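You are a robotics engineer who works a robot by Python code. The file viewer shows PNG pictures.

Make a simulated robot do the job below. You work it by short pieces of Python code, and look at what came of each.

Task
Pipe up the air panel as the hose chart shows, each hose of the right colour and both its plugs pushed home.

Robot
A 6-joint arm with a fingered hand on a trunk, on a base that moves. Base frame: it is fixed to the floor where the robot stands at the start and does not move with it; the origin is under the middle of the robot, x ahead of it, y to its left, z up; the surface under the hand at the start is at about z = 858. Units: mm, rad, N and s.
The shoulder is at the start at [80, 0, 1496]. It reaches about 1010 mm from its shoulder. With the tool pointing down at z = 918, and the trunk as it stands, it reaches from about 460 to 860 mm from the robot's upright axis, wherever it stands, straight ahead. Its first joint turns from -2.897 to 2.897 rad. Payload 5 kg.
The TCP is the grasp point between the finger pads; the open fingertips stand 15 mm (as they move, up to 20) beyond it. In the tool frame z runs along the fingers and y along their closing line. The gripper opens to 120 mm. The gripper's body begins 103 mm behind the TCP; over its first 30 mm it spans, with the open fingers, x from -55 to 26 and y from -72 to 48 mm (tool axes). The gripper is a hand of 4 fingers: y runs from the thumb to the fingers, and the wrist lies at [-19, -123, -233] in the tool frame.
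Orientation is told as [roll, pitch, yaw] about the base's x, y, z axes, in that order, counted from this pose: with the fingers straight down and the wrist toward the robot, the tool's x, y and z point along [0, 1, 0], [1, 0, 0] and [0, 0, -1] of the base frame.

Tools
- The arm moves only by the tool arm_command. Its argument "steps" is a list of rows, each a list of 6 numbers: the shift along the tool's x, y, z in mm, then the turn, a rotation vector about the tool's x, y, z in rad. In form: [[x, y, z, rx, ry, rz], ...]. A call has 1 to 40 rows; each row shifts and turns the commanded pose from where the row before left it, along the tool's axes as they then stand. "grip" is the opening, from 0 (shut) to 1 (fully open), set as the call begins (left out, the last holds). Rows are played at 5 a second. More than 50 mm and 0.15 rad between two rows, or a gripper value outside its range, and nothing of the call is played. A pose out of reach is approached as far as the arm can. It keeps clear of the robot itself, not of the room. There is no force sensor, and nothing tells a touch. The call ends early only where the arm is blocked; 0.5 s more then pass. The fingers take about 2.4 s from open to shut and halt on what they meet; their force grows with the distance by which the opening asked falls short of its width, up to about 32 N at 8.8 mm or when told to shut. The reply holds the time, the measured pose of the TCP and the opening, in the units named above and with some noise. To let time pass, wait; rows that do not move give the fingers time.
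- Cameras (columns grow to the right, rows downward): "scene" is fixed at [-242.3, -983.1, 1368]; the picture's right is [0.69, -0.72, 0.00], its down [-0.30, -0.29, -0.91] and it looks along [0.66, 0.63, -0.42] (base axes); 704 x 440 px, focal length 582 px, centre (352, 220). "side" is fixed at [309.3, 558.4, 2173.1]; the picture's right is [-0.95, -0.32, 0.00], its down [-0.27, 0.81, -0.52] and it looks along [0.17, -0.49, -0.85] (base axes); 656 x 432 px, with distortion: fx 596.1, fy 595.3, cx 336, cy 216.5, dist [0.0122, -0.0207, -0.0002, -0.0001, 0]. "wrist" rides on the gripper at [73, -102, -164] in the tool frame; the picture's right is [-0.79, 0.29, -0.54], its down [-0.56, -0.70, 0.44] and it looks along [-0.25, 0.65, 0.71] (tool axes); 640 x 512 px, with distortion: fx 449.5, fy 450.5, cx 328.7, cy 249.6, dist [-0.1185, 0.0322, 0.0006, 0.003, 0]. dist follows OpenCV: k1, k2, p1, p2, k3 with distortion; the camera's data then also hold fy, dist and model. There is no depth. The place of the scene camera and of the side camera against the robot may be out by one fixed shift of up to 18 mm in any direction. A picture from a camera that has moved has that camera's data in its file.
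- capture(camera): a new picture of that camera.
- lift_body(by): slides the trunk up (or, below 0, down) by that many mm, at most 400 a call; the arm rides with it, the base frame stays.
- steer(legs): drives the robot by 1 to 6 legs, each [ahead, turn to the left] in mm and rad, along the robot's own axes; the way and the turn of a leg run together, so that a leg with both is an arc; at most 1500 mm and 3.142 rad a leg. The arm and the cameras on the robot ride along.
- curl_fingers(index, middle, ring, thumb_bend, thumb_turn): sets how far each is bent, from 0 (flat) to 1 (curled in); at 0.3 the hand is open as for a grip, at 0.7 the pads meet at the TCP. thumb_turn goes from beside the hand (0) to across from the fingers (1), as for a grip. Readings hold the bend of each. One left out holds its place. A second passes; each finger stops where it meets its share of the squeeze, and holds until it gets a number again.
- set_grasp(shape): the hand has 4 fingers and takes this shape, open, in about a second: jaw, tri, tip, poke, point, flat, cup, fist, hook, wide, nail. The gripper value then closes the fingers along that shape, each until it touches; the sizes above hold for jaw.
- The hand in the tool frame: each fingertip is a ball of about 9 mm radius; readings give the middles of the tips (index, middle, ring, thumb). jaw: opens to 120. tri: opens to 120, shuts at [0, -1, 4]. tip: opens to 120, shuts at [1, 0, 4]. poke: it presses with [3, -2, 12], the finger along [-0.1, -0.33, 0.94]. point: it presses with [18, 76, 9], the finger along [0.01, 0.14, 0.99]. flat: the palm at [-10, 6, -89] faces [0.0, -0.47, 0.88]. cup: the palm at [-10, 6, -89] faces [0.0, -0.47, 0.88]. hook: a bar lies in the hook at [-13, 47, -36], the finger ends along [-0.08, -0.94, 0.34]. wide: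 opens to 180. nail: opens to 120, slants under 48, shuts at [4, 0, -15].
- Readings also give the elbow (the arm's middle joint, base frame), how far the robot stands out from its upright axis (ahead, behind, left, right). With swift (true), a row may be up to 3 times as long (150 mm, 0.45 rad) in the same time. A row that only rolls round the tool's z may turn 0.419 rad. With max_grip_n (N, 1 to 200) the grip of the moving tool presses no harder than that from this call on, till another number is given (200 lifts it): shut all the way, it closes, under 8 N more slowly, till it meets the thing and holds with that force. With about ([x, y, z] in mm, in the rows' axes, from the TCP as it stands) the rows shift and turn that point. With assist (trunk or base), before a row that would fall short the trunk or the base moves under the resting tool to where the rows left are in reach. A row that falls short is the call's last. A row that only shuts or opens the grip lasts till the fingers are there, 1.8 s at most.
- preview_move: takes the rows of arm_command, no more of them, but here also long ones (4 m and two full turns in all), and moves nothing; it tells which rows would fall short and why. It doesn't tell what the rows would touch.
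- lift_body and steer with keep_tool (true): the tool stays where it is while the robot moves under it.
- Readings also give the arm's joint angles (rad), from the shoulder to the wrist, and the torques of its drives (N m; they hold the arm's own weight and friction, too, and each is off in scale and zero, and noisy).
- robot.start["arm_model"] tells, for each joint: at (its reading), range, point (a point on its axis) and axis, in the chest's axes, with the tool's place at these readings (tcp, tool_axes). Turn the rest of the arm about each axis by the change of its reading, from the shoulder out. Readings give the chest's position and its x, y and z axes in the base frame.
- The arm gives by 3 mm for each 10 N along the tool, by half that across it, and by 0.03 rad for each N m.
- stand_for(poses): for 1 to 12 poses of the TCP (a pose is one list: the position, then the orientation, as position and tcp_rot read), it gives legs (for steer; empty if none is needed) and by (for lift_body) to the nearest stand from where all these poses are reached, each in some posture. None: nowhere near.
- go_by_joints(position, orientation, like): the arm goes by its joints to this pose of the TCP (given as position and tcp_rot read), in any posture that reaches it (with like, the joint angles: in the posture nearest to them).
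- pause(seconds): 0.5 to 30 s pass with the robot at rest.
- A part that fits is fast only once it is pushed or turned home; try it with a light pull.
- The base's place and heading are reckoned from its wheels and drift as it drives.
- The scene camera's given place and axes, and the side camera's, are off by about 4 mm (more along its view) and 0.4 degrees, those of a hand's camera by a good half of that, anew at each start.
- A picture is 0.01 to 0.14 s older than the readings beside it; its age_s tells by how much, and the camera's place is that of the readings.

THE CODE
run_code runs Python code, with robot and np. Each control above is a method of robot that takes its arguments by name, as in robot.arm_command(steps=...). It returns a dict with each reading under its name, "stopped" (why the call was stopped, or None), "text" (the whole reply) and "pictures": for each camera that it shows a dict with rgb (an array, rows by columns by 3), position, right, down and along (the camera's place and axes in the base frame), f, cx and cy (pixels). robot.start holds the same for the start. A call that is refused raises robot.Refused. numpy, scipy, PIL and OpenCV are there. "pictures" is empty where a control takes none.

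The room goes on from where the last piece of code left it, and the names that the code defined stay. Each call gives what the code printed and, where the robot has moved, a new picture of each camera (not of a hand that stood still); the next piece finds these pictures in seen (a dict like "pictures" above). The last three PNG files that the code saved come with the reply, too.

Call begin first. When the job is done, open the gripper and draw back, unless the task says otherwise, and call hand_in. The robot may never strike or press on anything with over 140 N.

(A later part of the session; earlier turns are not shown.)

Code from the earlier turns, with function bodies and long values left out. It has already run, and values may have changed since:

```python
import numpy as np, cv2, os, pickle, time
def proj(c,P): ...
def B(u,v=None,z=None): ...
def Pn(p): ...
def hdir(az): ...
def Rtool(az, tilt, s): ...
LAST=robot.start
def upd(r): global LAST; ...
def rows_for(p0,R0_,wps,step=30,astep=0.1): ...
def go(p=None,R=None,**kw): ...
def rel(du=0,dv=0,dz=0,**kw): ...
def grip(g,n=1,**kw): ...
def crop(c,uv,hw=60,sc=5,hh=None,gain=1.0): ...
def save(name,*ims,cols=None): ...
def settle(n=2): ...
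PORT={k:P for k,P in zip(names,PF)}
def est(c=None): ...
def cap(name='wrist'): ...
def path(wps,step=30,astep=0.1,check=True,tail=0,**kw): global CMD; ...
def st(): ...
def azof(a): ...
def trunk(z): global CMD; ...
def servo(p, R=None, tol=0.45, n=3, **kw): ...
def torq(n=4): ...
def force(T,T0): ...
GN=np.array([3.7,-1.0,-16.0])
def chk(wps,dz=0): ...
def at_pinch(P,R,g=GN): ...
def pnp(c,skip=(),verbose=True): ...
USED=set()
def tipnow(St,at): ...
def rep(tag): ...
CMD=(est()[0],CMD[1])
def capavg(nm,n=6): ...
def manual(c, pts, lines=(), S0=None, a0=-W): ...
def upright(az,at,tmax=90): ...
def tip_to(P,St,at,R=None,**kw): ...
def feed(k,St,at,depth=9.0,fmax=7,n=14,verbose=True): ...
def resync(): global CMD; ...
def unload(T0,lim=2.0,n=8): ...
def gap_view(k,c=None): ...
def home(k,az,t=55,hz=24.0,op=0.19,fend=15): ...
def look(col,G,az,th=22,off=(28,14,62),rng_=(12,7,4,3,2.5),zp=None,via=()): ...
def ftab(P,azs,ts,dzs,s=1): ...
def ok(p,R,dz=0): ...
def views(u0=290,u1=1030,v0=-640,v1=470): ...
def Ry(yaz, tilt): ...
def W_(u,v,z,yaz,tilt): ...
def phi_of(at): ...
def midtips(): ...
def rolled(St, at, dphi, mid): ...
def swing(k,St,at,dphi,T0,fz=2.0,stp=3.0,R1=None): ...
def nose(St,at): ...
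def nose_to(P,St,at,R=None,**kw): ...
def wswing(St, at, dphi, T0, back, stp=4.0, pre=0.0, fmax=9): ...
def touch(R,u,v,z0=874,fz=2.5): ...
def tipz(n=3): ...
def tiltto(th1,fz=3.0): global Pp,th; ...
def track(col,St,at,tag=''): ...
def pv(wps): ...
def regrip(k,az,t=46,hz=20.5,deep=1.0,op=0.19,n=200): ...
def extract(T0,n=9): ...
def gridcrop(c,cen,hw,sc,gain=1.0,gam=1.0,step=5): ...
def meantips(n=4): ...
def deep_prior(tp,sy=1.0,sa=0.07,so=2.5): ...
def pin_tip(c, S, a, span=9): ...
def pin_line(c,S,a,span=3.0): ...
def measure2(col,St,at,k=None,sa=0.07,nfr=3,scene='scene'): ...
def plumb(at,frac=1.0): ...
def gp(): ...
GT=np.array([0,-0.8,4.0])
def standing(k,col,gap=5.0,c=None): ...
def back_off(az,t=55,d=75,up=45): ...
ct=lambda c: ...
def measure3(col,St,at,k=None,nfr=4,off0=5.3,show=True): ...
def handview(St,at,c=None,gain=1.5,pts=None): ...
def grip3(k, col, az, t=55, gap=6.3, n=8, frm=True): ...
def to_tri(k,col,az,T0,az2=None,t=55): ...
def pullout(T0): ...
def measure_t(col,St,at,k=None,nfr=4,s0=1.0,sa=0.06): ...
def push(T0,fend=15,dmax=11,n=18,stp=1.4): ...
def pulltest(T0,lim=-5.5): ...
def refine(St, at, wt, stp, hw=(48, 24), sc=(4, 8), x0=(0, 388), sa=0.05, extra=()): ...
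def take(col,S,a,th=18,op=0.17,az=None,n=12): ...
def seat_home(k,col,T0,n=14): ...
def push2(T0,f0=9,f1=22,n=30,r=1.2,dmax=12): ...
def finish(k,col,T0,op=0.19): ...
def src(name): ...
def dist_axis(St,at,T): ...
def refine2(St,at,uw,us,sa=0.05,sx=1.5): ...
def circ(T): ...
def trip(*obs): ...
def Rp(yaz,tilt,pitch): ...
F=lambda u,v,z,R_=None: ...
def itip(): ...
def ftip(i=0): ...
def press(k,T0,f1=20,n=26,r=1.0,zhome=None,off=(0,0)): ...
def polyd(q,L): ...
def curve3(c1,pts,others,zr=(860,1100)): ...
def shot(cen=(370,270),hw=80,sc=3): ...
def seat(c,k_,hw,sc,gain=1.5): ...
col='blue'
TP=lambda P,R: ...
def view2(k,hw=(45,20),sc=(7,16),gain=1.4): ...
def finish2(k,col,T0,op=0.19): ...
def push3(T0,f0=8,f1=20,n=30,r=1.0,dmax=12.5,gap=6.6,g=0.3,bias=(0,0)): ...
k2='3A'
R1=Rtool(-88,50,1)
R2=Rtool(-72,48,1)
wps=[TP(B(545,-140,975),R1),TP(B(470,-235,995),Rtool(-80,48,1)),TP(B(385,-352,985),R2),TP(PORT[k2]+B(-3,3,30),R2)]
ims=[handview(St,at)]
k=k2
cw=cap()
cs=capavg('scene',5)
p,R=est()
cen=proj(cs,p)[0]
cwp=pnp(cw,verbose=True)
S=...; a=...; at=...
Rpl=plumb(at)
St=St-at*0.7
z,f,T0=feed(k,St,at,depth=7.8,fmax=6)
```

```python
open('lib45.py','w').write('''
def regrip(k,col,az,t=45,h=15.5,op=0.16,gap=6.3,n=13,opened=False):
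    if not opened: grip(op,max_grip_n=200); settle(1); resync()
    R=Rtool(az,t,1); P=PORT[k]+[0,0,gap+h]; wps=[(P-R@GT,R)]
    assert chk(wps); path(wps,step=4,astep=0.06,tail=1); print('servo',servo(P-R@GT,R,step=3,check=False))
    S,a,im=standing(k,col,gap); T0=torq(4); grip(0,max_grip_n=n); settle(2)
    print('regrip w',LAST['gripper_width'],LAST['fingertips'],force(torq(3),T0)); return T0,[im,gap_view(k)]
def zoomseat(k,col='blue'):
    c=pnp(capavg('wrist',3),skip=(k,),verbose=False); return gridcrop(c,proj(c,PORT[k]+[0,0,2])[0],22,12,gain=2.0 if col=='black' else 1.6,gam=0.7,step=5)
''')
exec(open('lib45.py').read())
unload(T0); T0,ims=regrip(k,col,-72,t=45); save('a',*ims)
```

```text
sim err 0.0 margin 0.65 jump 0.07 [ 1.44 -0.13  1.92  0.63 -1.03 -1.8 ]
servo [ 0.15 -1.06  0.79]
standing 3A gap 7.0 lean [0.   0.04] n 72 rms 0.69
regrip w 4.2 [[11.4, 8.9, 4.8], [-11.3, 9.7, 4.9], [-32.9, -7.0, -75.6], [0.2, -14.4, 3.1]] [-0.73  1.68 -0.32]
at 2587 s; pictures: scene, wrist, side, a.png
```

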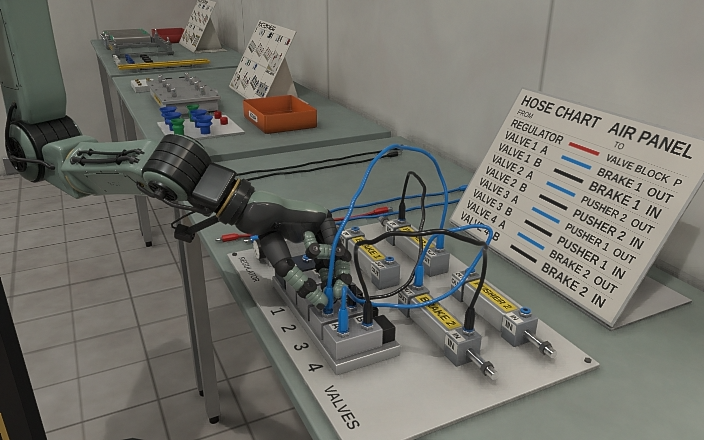

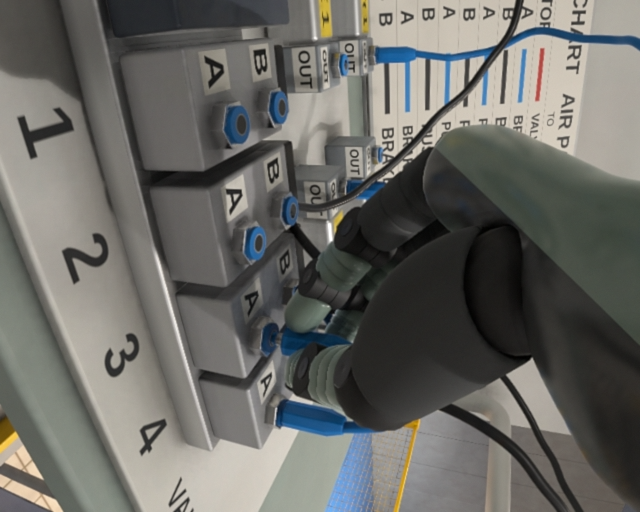

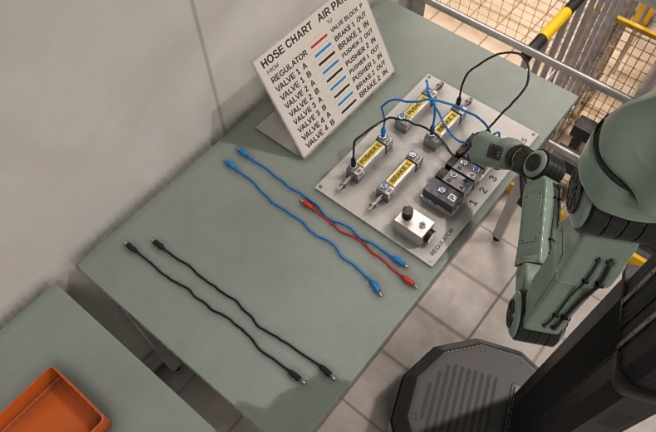

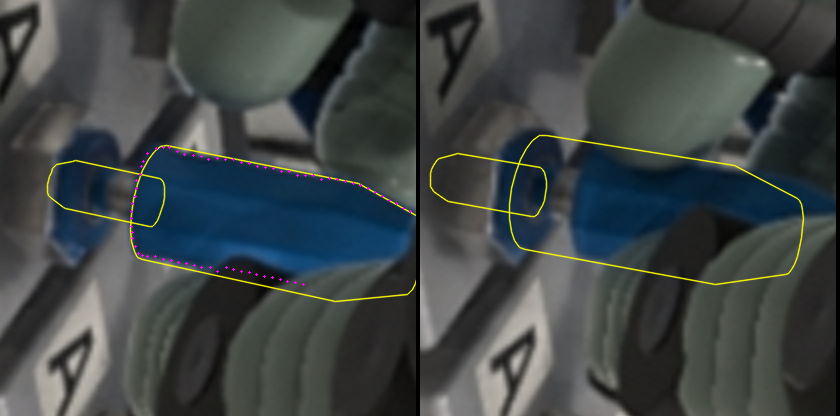

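```python
ck=push3(T0,gap=8,dmax=14); print(ck,LAST['fingertips']); im=zoomseat(k)
unload(T0); save('a',im,gap_view(k))
```

```text
push travel:F 0.4:0.6(1,1) 1.1:3.8(-2,2) 2.0:5.3(-0,1) 3.5:5.7(2,1) 3.5:7.0(1,1) 4.7:8.7(-2,3) 4.6:8.6(-1,0) 5.2:9.3(-1,-1) 5.8:10.3(1,0) 6.9:10.5(0,2) 6.7:11.9(0,1) 6.9:13.3(-1,2) 7.5:12.7(-1,-1) 9.6:11.5(-0,-1) 12.2:11.0(1,-0) CLICK 12.2:13.5(-1,2) 12.8:14.6(-1,0) xy [-0.6  3.8]
True [[11.1, 5.6, 4.4], [-12.5, 8.4, 4.1], [-33.1, -5.4, -77.6], [-3.7, -15.0, 3.4]]
at 2609 s; pictures: scene, wrist, side, a.png
```

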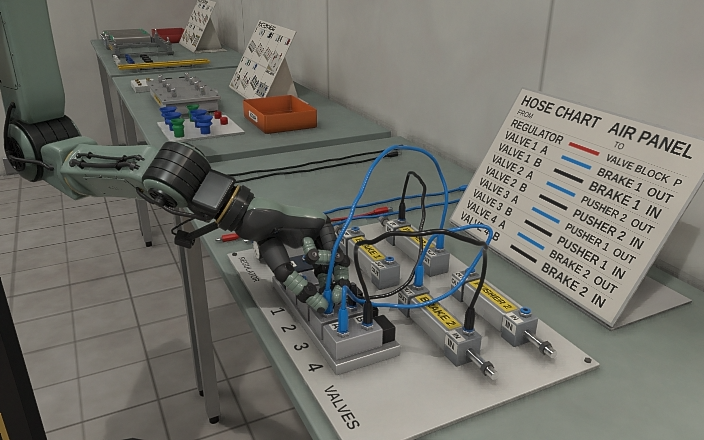

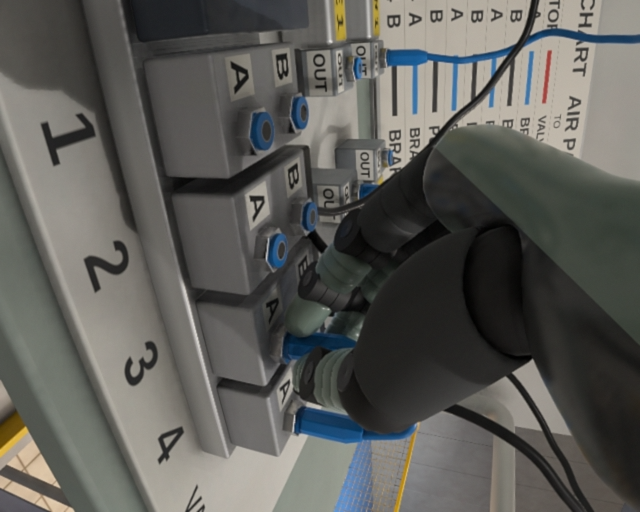

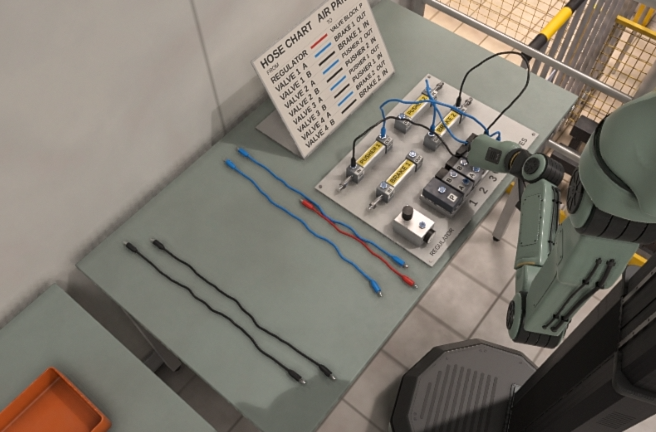

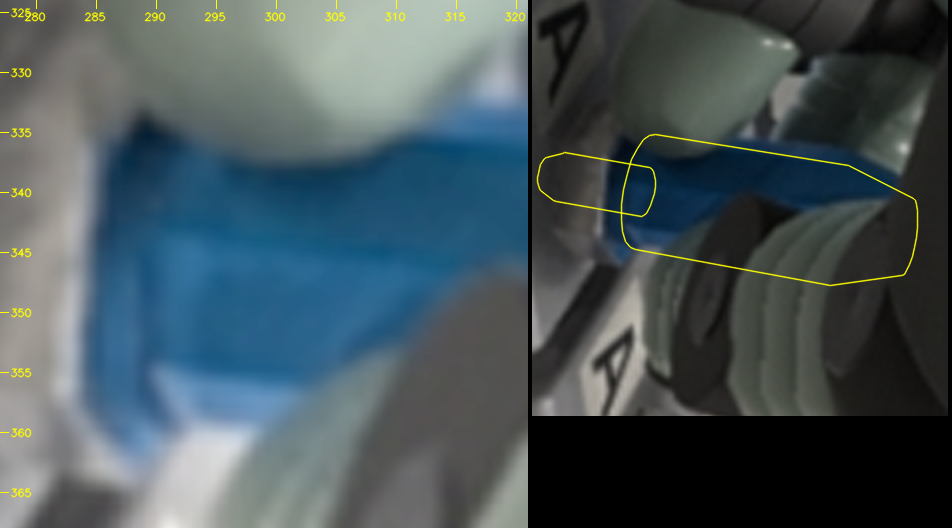

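```python
open('lib46.py','w').write('''
def finish3(k,col,T0,op=0.16,fp=14):
    f=pulltest(T0,-4.5)
    for i in range(14):
        f2=force(torq(2),T0)
        if f2[2]>fp: break
        rel(float(np.clip(f2[0]*0.25,-.6,.6)),float(np.clip(f2[1]*0.25,-.6,.6)),-float(np.clip((fp+2-f2[2])*0.5,1,3)),check=False)
    print('pressed again',f2)
    unload(T0); grip(op,max_grip_n=200); settle(1); resync()
    return [zoomseat(k,col)]
''')
exec(open('lib46.py').read())
ims=finish3(k,col,T0); USED.add('3A'); save('a',*ims,zoomseat('4A'),zoomseat('P1OUT'))
```

```text
pull F -7.0 rise 2.7
pressed again [-0.23  1.79 15.21]
at 2626 s; pictures: scene, wrist, side, a.png
```

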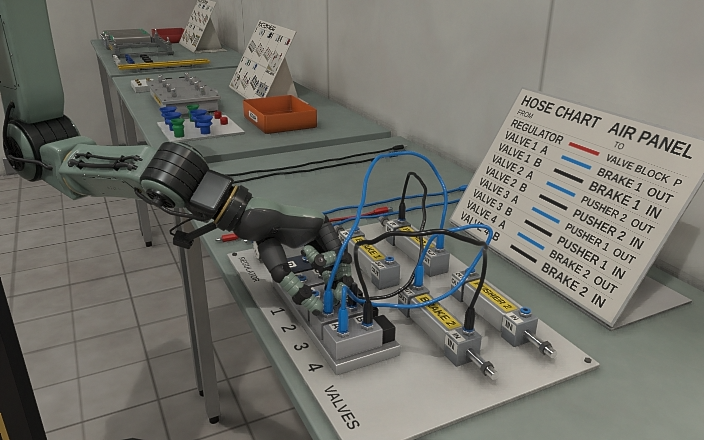

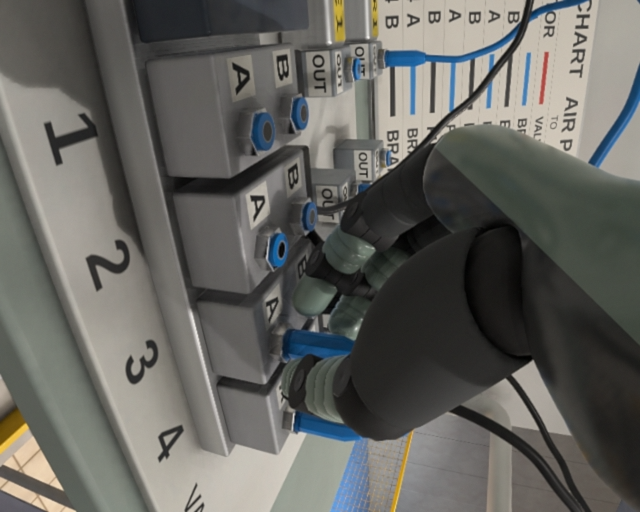

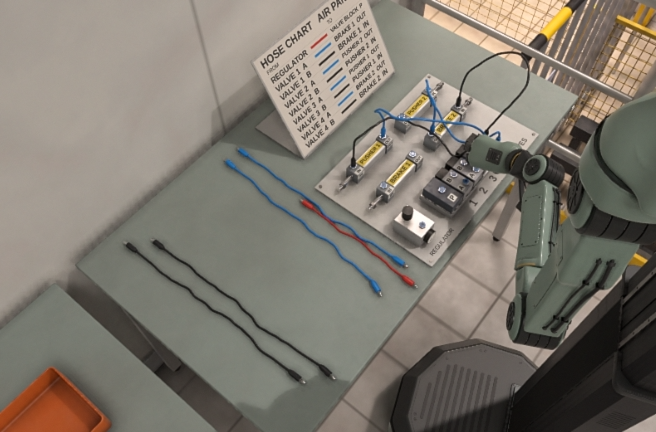

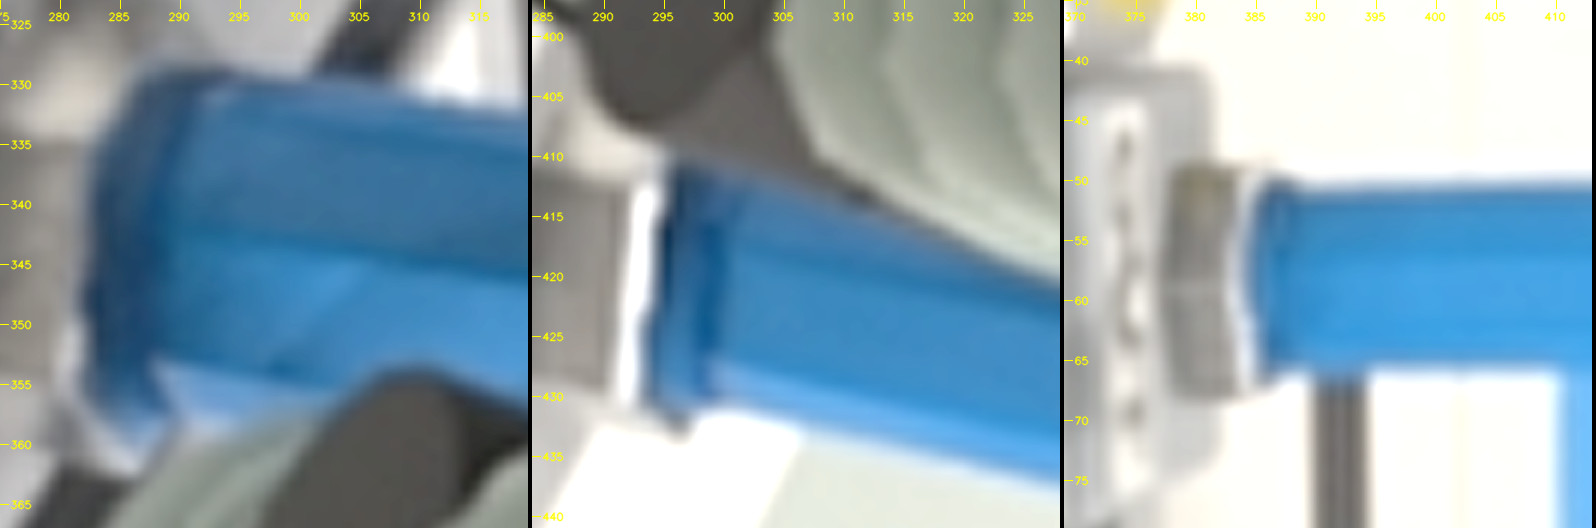

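```python
go(CMD[0]-hdir(-72)*28+[0,0,22],step=10,tail=1); c1=pnp(capavg('wrist',3),verbose=False)
go(CMD[0]-hdir(-72)*40+[0,0,60],step=20,tail=1); c2=pnp(capavg('wrist',3),verbose=False)
cs=capavg('scene',4); cd=capavg('side',4)
save('a',*[gridcrop(c,proj(c,PORT[k_]+[0,0,2])[0],20,10,gain=2.0,gam=0.7,step=5) for c in (c1,c2) for k_ in ('3B','4B','B2OUT','B2IN')],cols=4)
save('b',gridcrop(cd,(430,120),90,5,gain=1.2,step=10),gridcrop(cs,(410,240),110,4.1,gain=1.3,step=10))
```

```text
at 2629 s; pictures: scene, wrist, side, a.png, b.png
```

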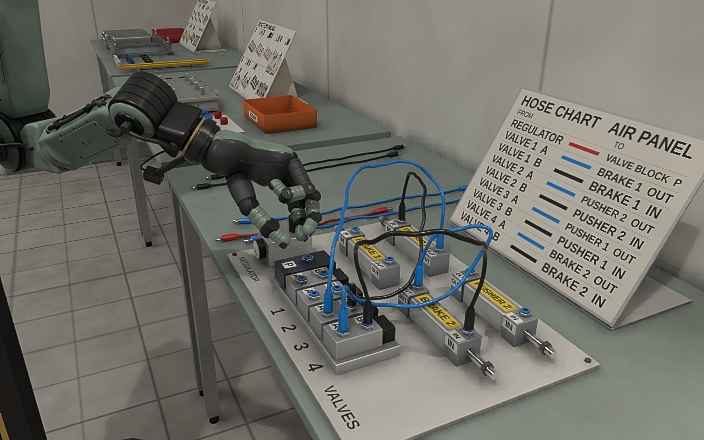

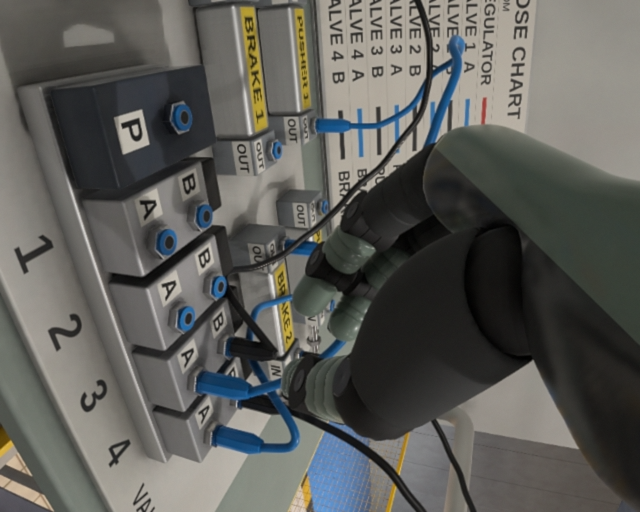

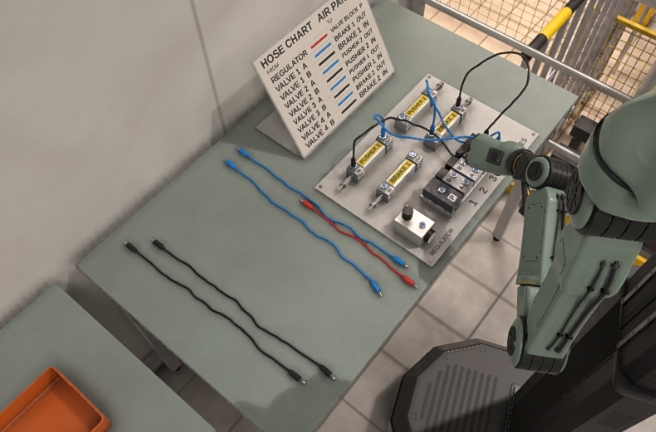

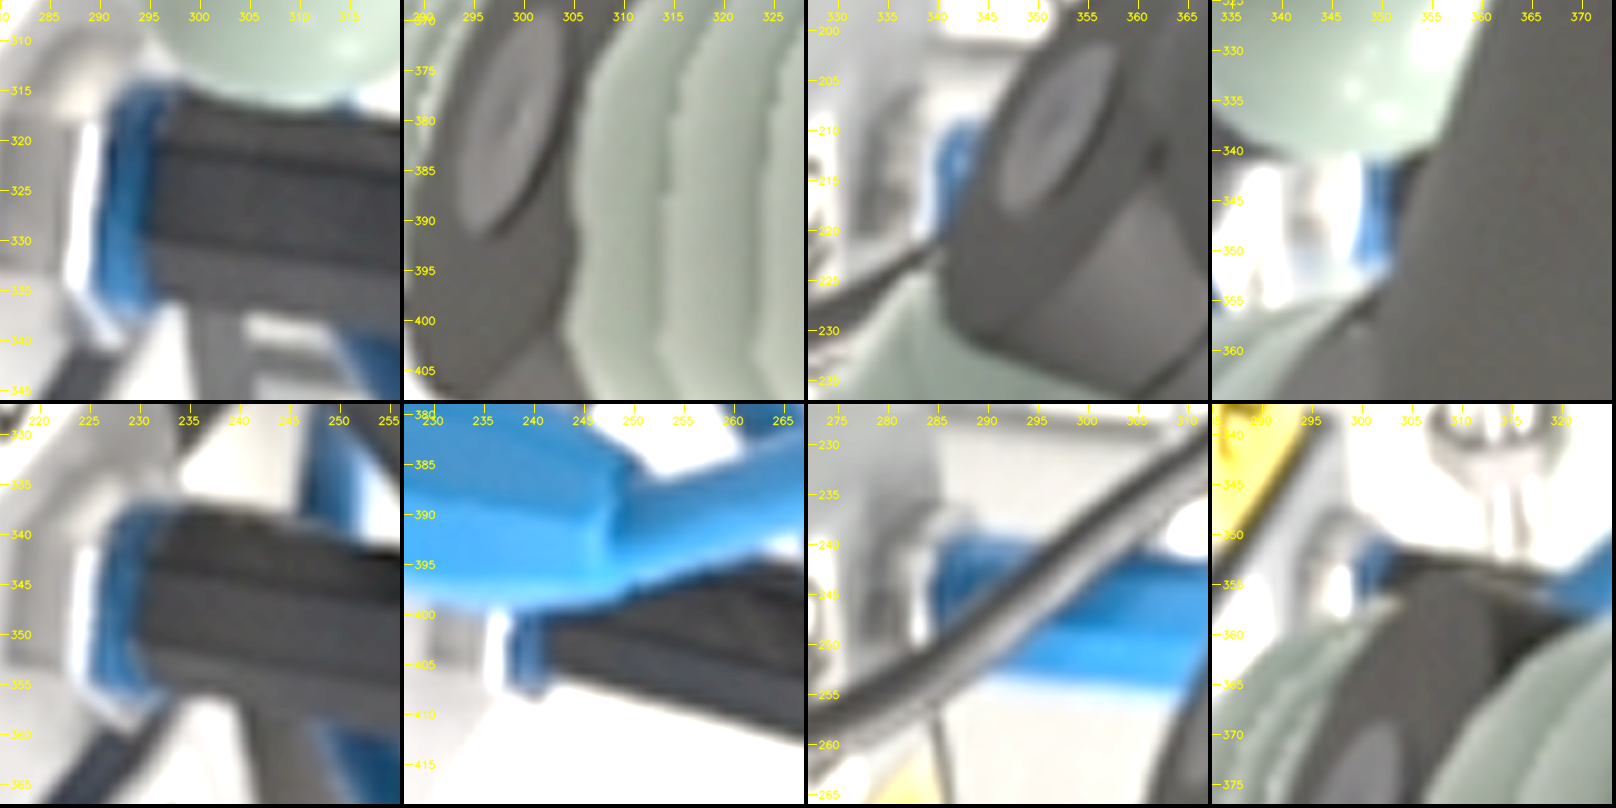

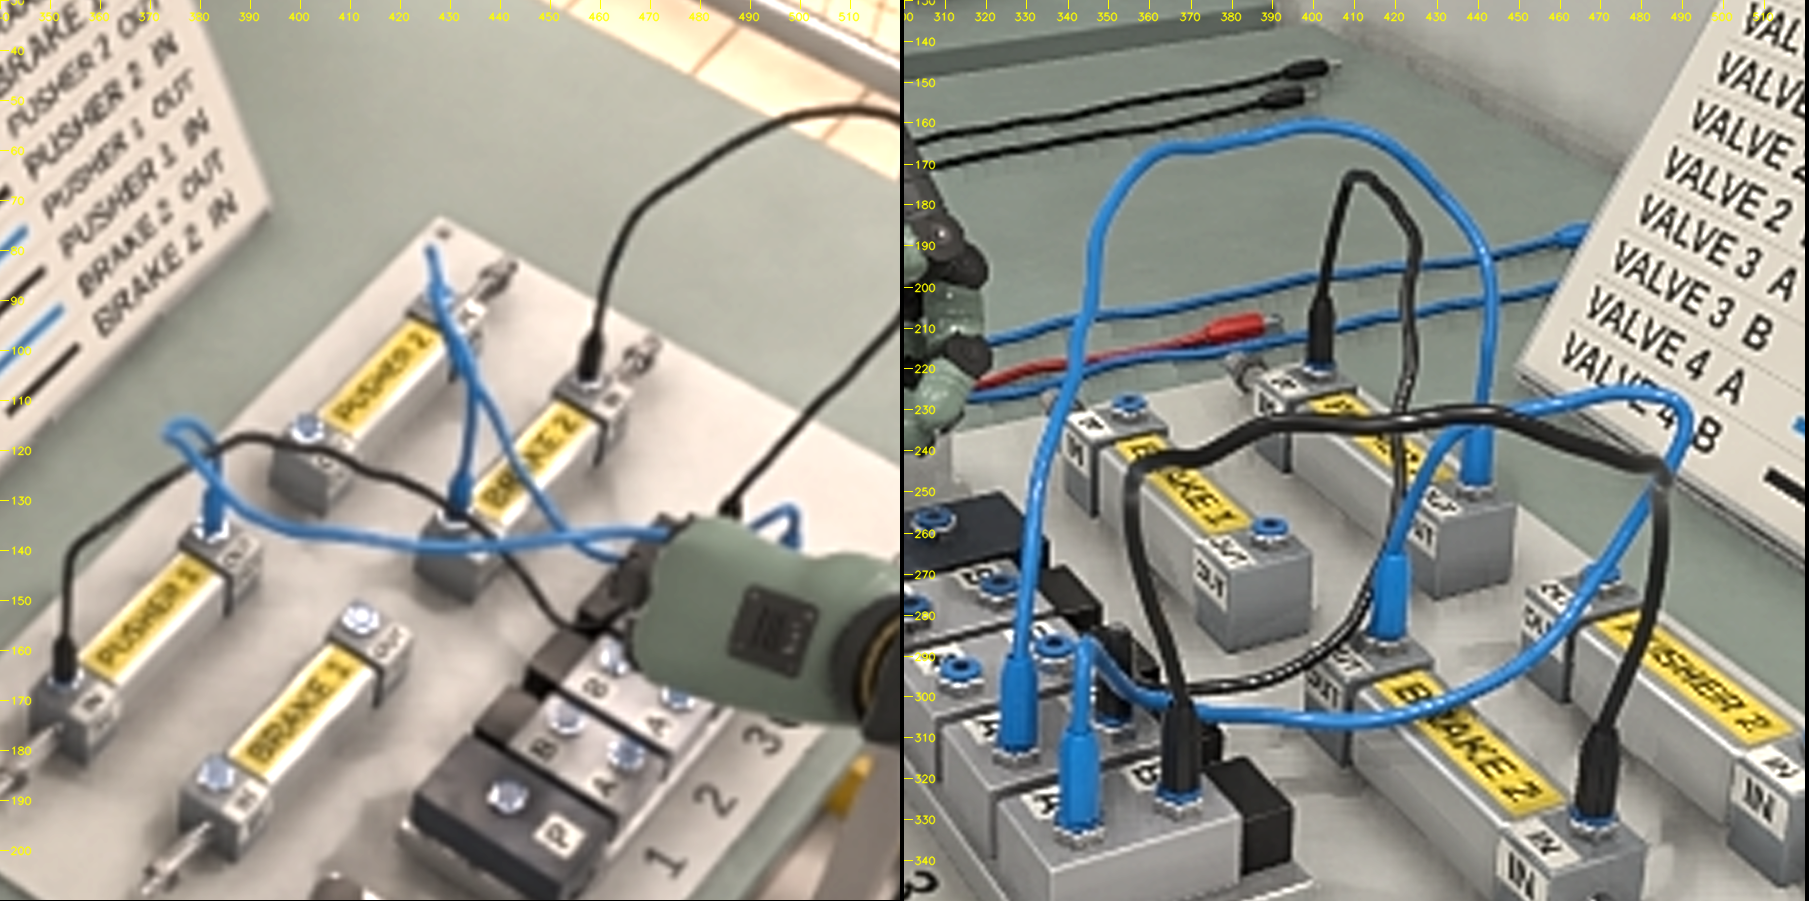

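```python
go(CMD[0]-hdir(-72)*50+[0,0,40],step=25)
upd(robot.set_grasp(shape='nail')); grip(0.18,max_grip_n=200)
wps=[W_(430,-100,1080,15,25),W_(470,100,1050,40,5)]
assert chk(wps); path(wps,step=35); trunk(1545)
col='black'
S,a,im,c=look(col,B(375,324,856.5),182,th=17,via=[at_pinch(B(470,280,1000),Rtool(150,8,-1))])
save('a',im)
```

```text
sim err 0.0 margin 0.05 jump 0.16 [ 0.37 -0.05  2.31  0.36 -1.7  -0.6 ]
sim err 0.0 margin 0.29 jump 0.07 [-0.08  0.15  1.28  0.71 -1.45 -1.18]
plug [357.3  327.79 856.39] 176.4 70 71 0.24
at 2643 s; pictures: scene, wrist, side, a.png
```

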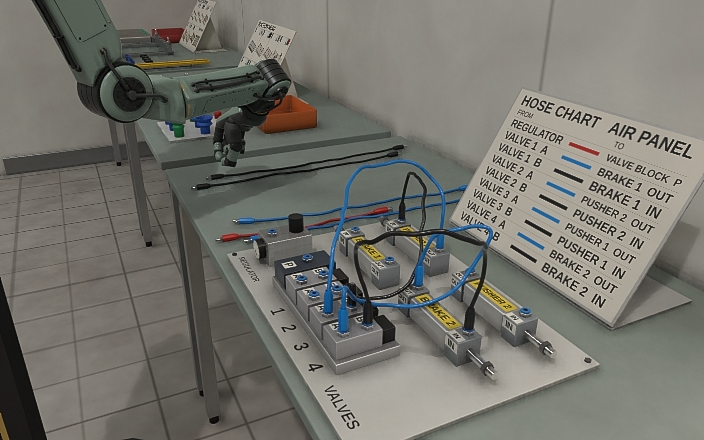

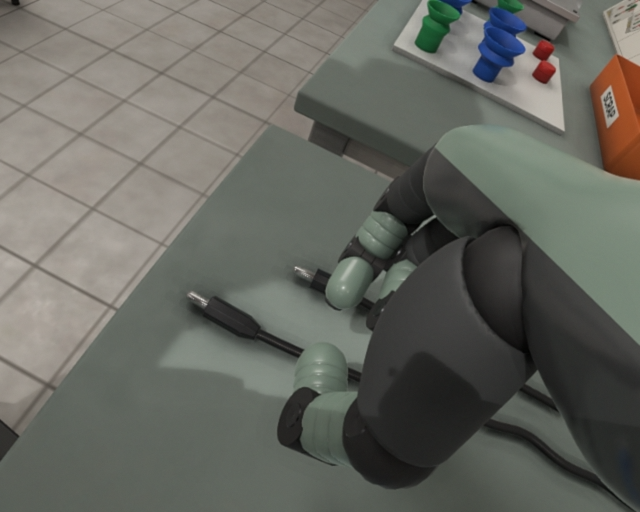

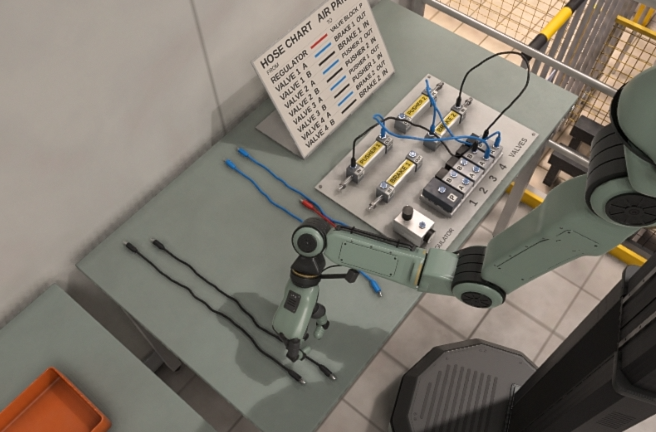

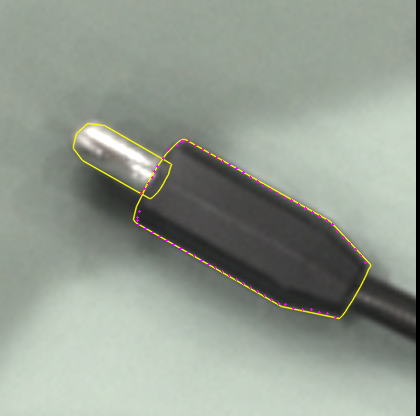

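```python
print(LAST['fingertips']); R=Rtool(azof(a),17,-1); G=S-a*15.5; G[2]=S[2]+4.2-0.7; p=G-R@GN
for t_ in LAST['fingertips']: print(Pn(p+R@np.array(t_)).round(0))
```

```text
[[4.2, 20.1, -14.6], [-11.5, -4.5, -55.5], [-33.0, -8.3, -64.4], [3.1, -20.6, -17.3]]
[373. 348. 859.]
[399. 322. 893.]
[421. 316. 895.]
[372. 307. 861.]
at 2643 s; pictures: none, as the robot has not moved
```

```python
St,at,ims=take(col,S,a,th=13); save('a',*ims)
for az_ in (-110,-105,-100,-95,-90):
    R=Rtool(az_,81,1); print(az_,ok(*TP(PORT['2B']+[0,0,-8],R)),ok(*TP(PORT['2B']+[0,0,-8],R),-55))
```

```text
down: pinch-plug [-0.04  0.23  3.9 ] F [-0.64 -1.23  4.32]
w 9.4 F [-0.01 -1.    3.62]
 t2658.5 n50 rms0.49 S [17.06 -2.04 -7.53] phi 11.5 yaw -1.7 grip 15.0 off [-0.95 -0.44  4.59] w 6.7
-110 1.06 0.88
-105 1.01 0.84
-100 0.97 0.80
-95 0.93 0.77
-90 0.90 0.74
at 2658 s; pictures: scene, wrist, side, a.png
```

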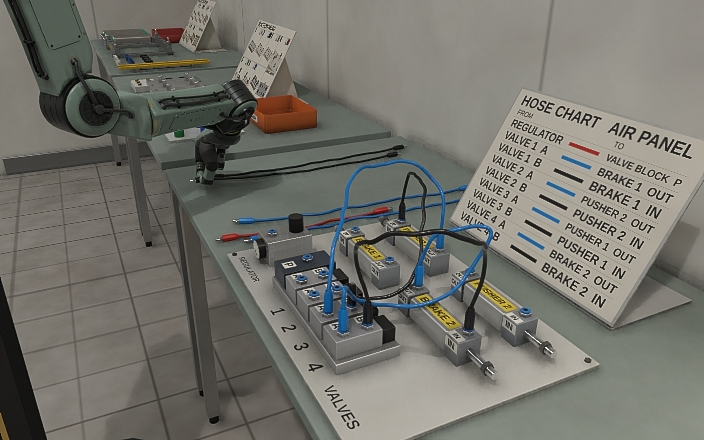

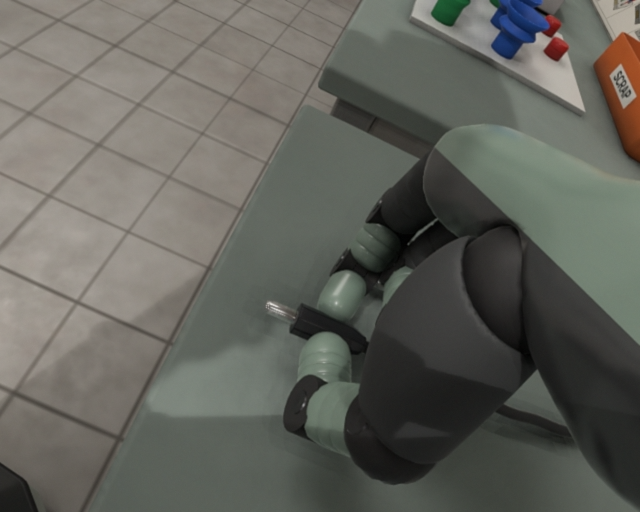

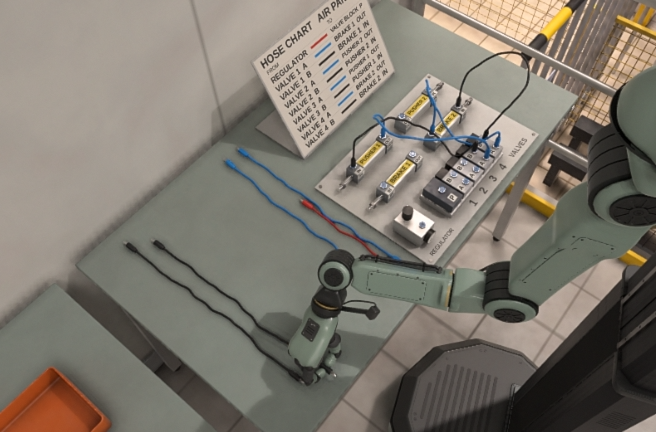

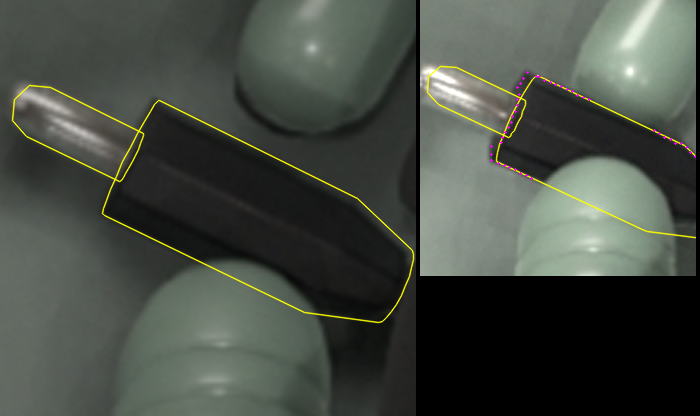

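```python
St=St+at*0.8
wps=[W_(410,305,930,85,-12),W_(445,245,965,50,-8),W_(475,160,985,20,5),W_(480,70,990,10,40),W_(460,-30,990,5,70),W_(432,-170,990,0,78)]
assert chk(wps); ims=[]; sc=[]
for w in wps:
    path([w],step=25,astep=0.1); St,at,im=track(col,St,at); ims.append(im)
    if LAST['gripper_width']<3.0 or abs(np.degrees(np.arctan2(at[2],at[0]))-8)>22: print('grip bad'); break
save('a',*ims)
```

```text
sim err 0.0 margin 0.48 jump 0.11 [ 0.31 -0.32  1.75 -1.47 -0.94  0.19]
 t2659.5 n52 rms0.42 S [18.29 -2.36 -7.24] phi 12.6 yaw -2.8 grip 16.3 off [-0.99 -0.4   4.31] w 6.7
 t2661.4 n52 rms0.47 S [18.43 -2.37 -7.29] phi 12.9 yaw -2.9 grip 16.5 off [-0.97 -0.39  4.15] w 6.7
 t2663.2 n49 rms0.34 S [18.82 -1.9  -7.04] phi 4.5 yaw -2.6 grip 15.4 off [-0.59 -0.64  7.06] w 5.3
 t2665.2 n51 rms0.53 S [18.72 -2.12 -6.94] phi 5.0 yaw -2.2 grip 16.1 off [-0.64 -0.51  7.12] w 5.4
 t2667.2 n52 rms0.40 S [18.92 -2.52 -6.27] phi 7.5 yaw -3.1 grip 16.7 off [-0.95 -0.6   7.03] w 5.4
Traceback (most recent call last):
  File "code262", line 5, in <module>
    path([w],step=25,astep=0.1); St,at,im=track(col,St,at); ims.append(im)
    ~~~~^^^^^^^^^^^^^^^^^^^^^^^
RuntimeError: preview: row 4, 5, 6 (row 4: the arm would meet the robot's body; short by 23.0 mm and 0.035 rad; the last pose is in reach with the trunk moved by -250.0 mm; with assist the robot looks for a place from which the rows are in reach)
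at 2667 s; pictures: scene, wrist, side
```

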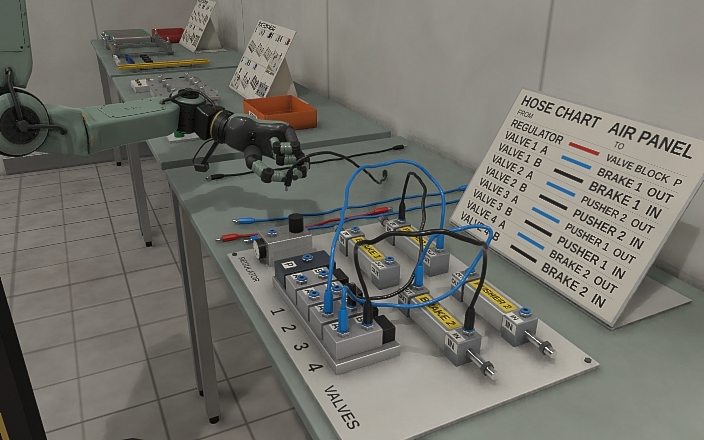

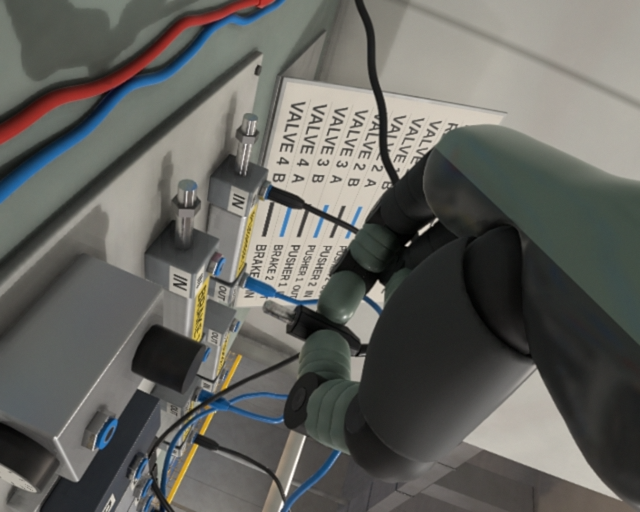

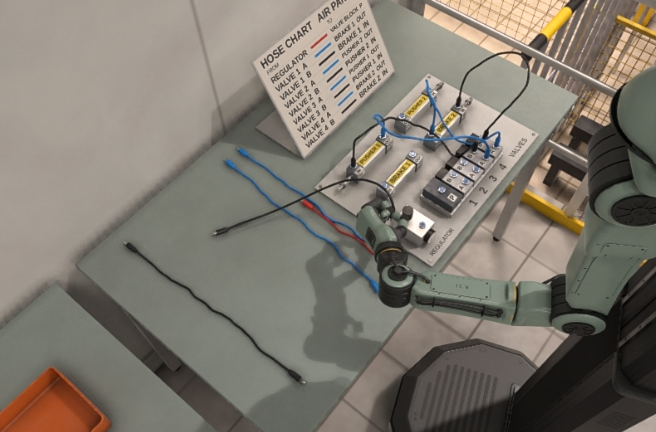

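```python
k='2B'; st()
def pvw(wps):
    r=robot.preview_move(steps=rows_for(CMD[0],CMD[1],[(np.array(p,float),R) for p,R in wps],60,0.2)); return r.get('would fall short','ok')[:150]
for az_ in (-98,-102,-105,-110,-115):
    R=upright(az_,at,84); y=az_+90
    wps=[W_(455,-150,1003,y,76),TP(B(440,-260,978),R),TP(PORT[k]+[0,0,60],R),TP(PORT[k]+[0,0,-9],R)]
    p,R_=wps[-1]; print(az_,pvw(wps),'cam',Pn(p+R@np.array([73,-102,-164.])).round(0))
```

```text
t 2667.2 P [463.42 -46.39 988.1 ] err [-1.3  -0.34 -0.19] [-0.28 -0.09  0.03] w 5.4 q [-0.13 -0.24  1.76 -1.3  -1.28  0.18] chz 1545.3
-98 ok cam [ 351. -146.  880.]
-102 ok cam [ 364. -142.  880.]
-105 ok cam [ 373. -139.  880.]
-110 ok cam [ 389. -135.  880.]
-115 ok cam [ 406. -133.  880.]
at 2667 s; pictures: scene, wrist, side
```

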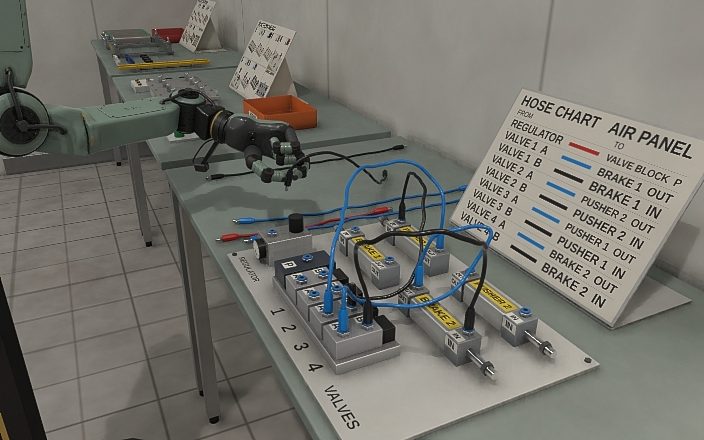

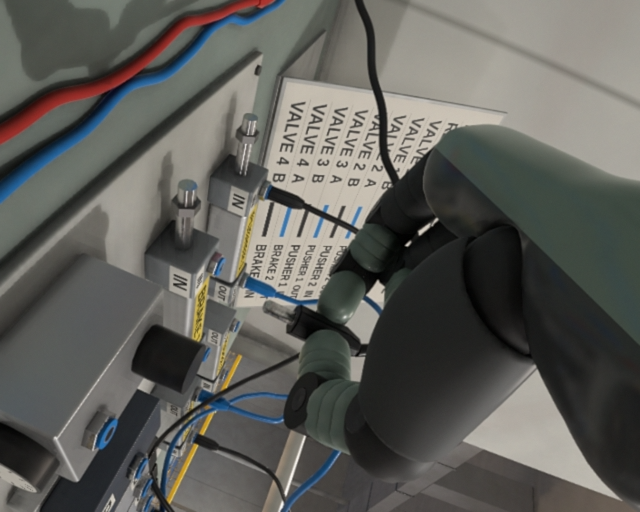

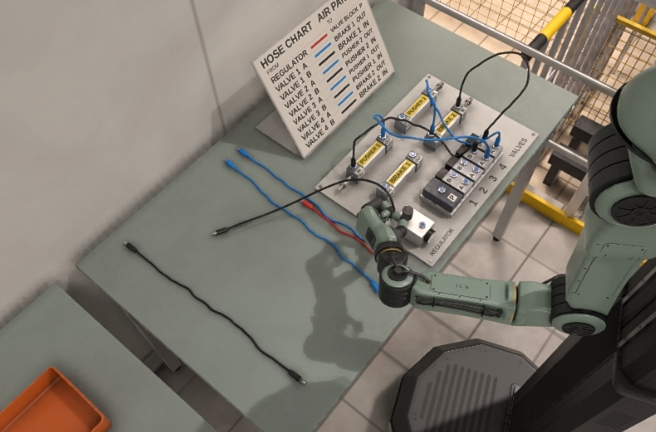

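```python
az=-99; R=Rtool(az,79.5,1)
wps=[W_(455,-150,1003,-9,76),TP(B(436,-265,966),R),TP(PORT[k]+B(2,10,42),R),TP(PORT[k]+[0,0,16],R)]
print(pvw(wps)); ims=[]
for w in wps[:3]:
    path([w],step=22,astep=0.08); St,at,im=track(col,St,at); ims.append(im)
    if LAST['gripper_width']<3.0 or abs(np.degrees(np.arctan2(at[2],at[0]))-8)>15: print('grip bad'); break
save('a',*ims); save('b',crop(capavg('scene',2),(270,240),90,5,gain=1.3))
```

```text
ok
 t2669.1 n51 rms0.48 S [17.59 -2.22 -5.15] phi 15.1 yaw -0.6 grip 15.8 off [-1.64 -0.2   6.06] w 5.3
 t2672.2 n50 rms0.39 S [17.68 -3.1  -3.28] phi 19.4 yaw -3.2 grip 16.5 off [-1.92 -0.29  5.42] w 3.1
 t2673.6 n51 rms0.36 S [17.54 -2.52 -1.84] phi 23.0 yaw -1.3 grip 17.2 off [-2.38 -0.21  5.61] w 3.0
at 2676 s; pictures: scene, wrist, side, a.png, b.png
```

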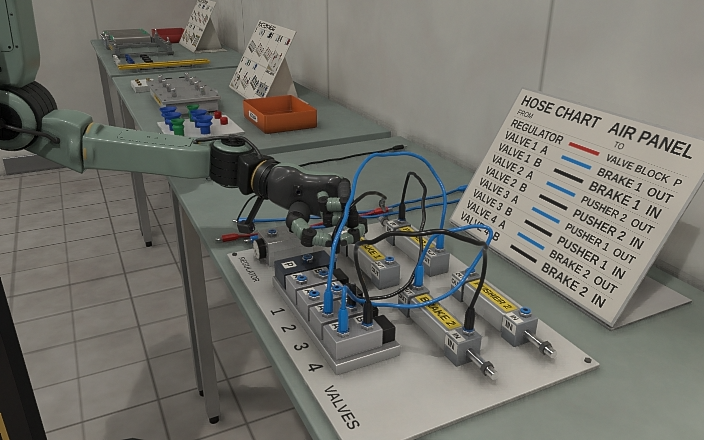

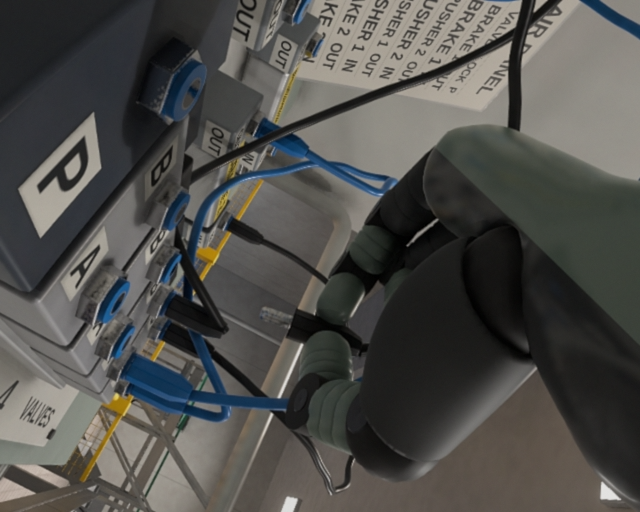

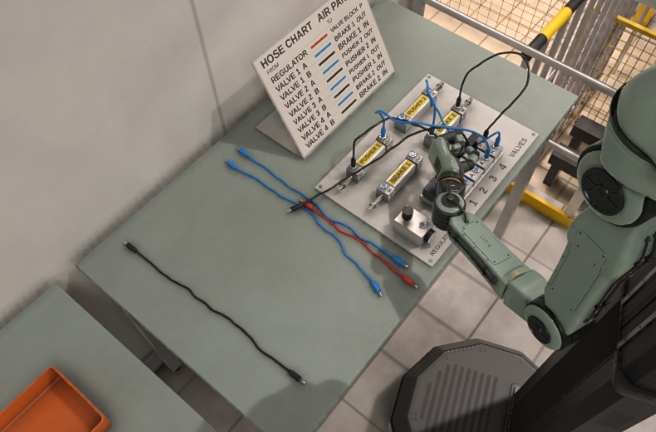

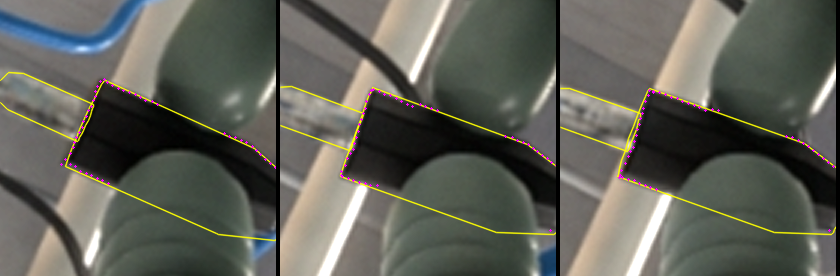

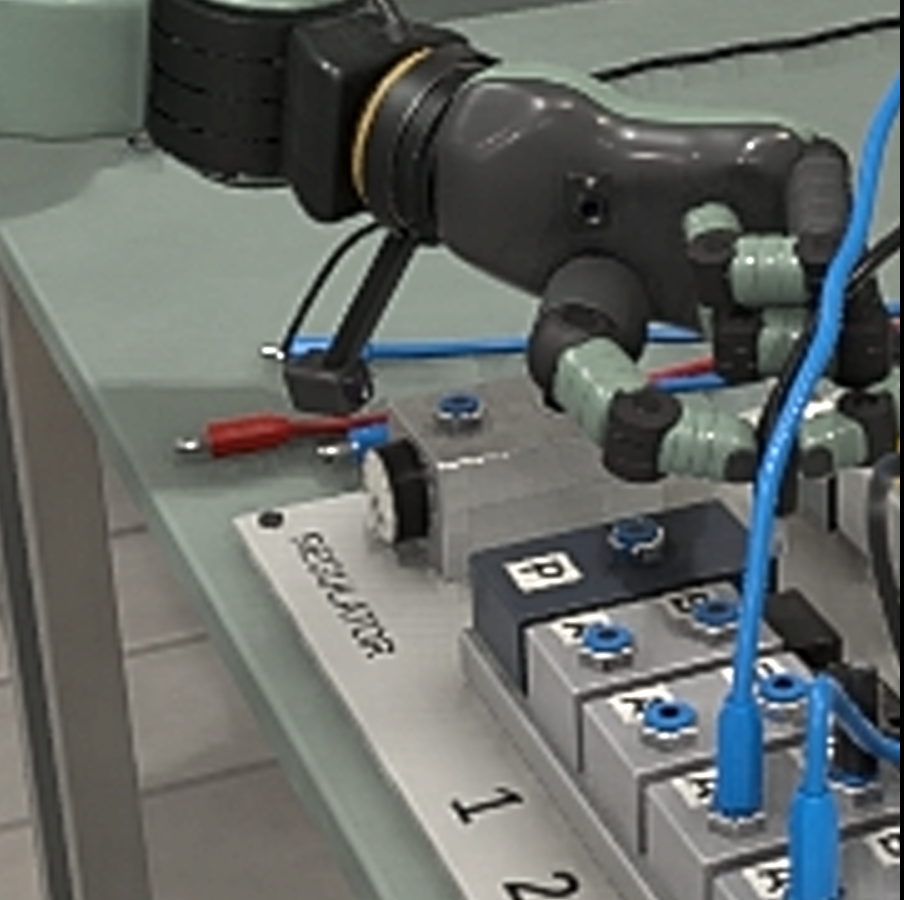

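```python
R=upright(az,at,84); wps=[TP(PORT[k]+[0,0,30],R),TP(PORT[k]+[0,0,13],R)]; print(pvw(wps+[TP(PORT[k]-[0,0,9],R)]))
path(wps,step=10,astep=0.08,tail=2)
St,at,S,a,ims=measure3(col,St,at,k=k); save('a',*ims)
```

```text
ok
m3 n50 rms0.38 lineq23(0.1) res[0.1 0.  0.4 0.5] S [18.4  -2.71 -2.36] phi 21.7 yaw -1.0 grip 17.5 off [-2.25 -0.65  5.62] w 2.3
   tip-port [-1.1   1.27 12.28] axis [ 0.01  0.02 -1.  ] moved [-0.08  0.17  0.02]
at 2684 s; pictures: scene, wrist, side, a.png
```

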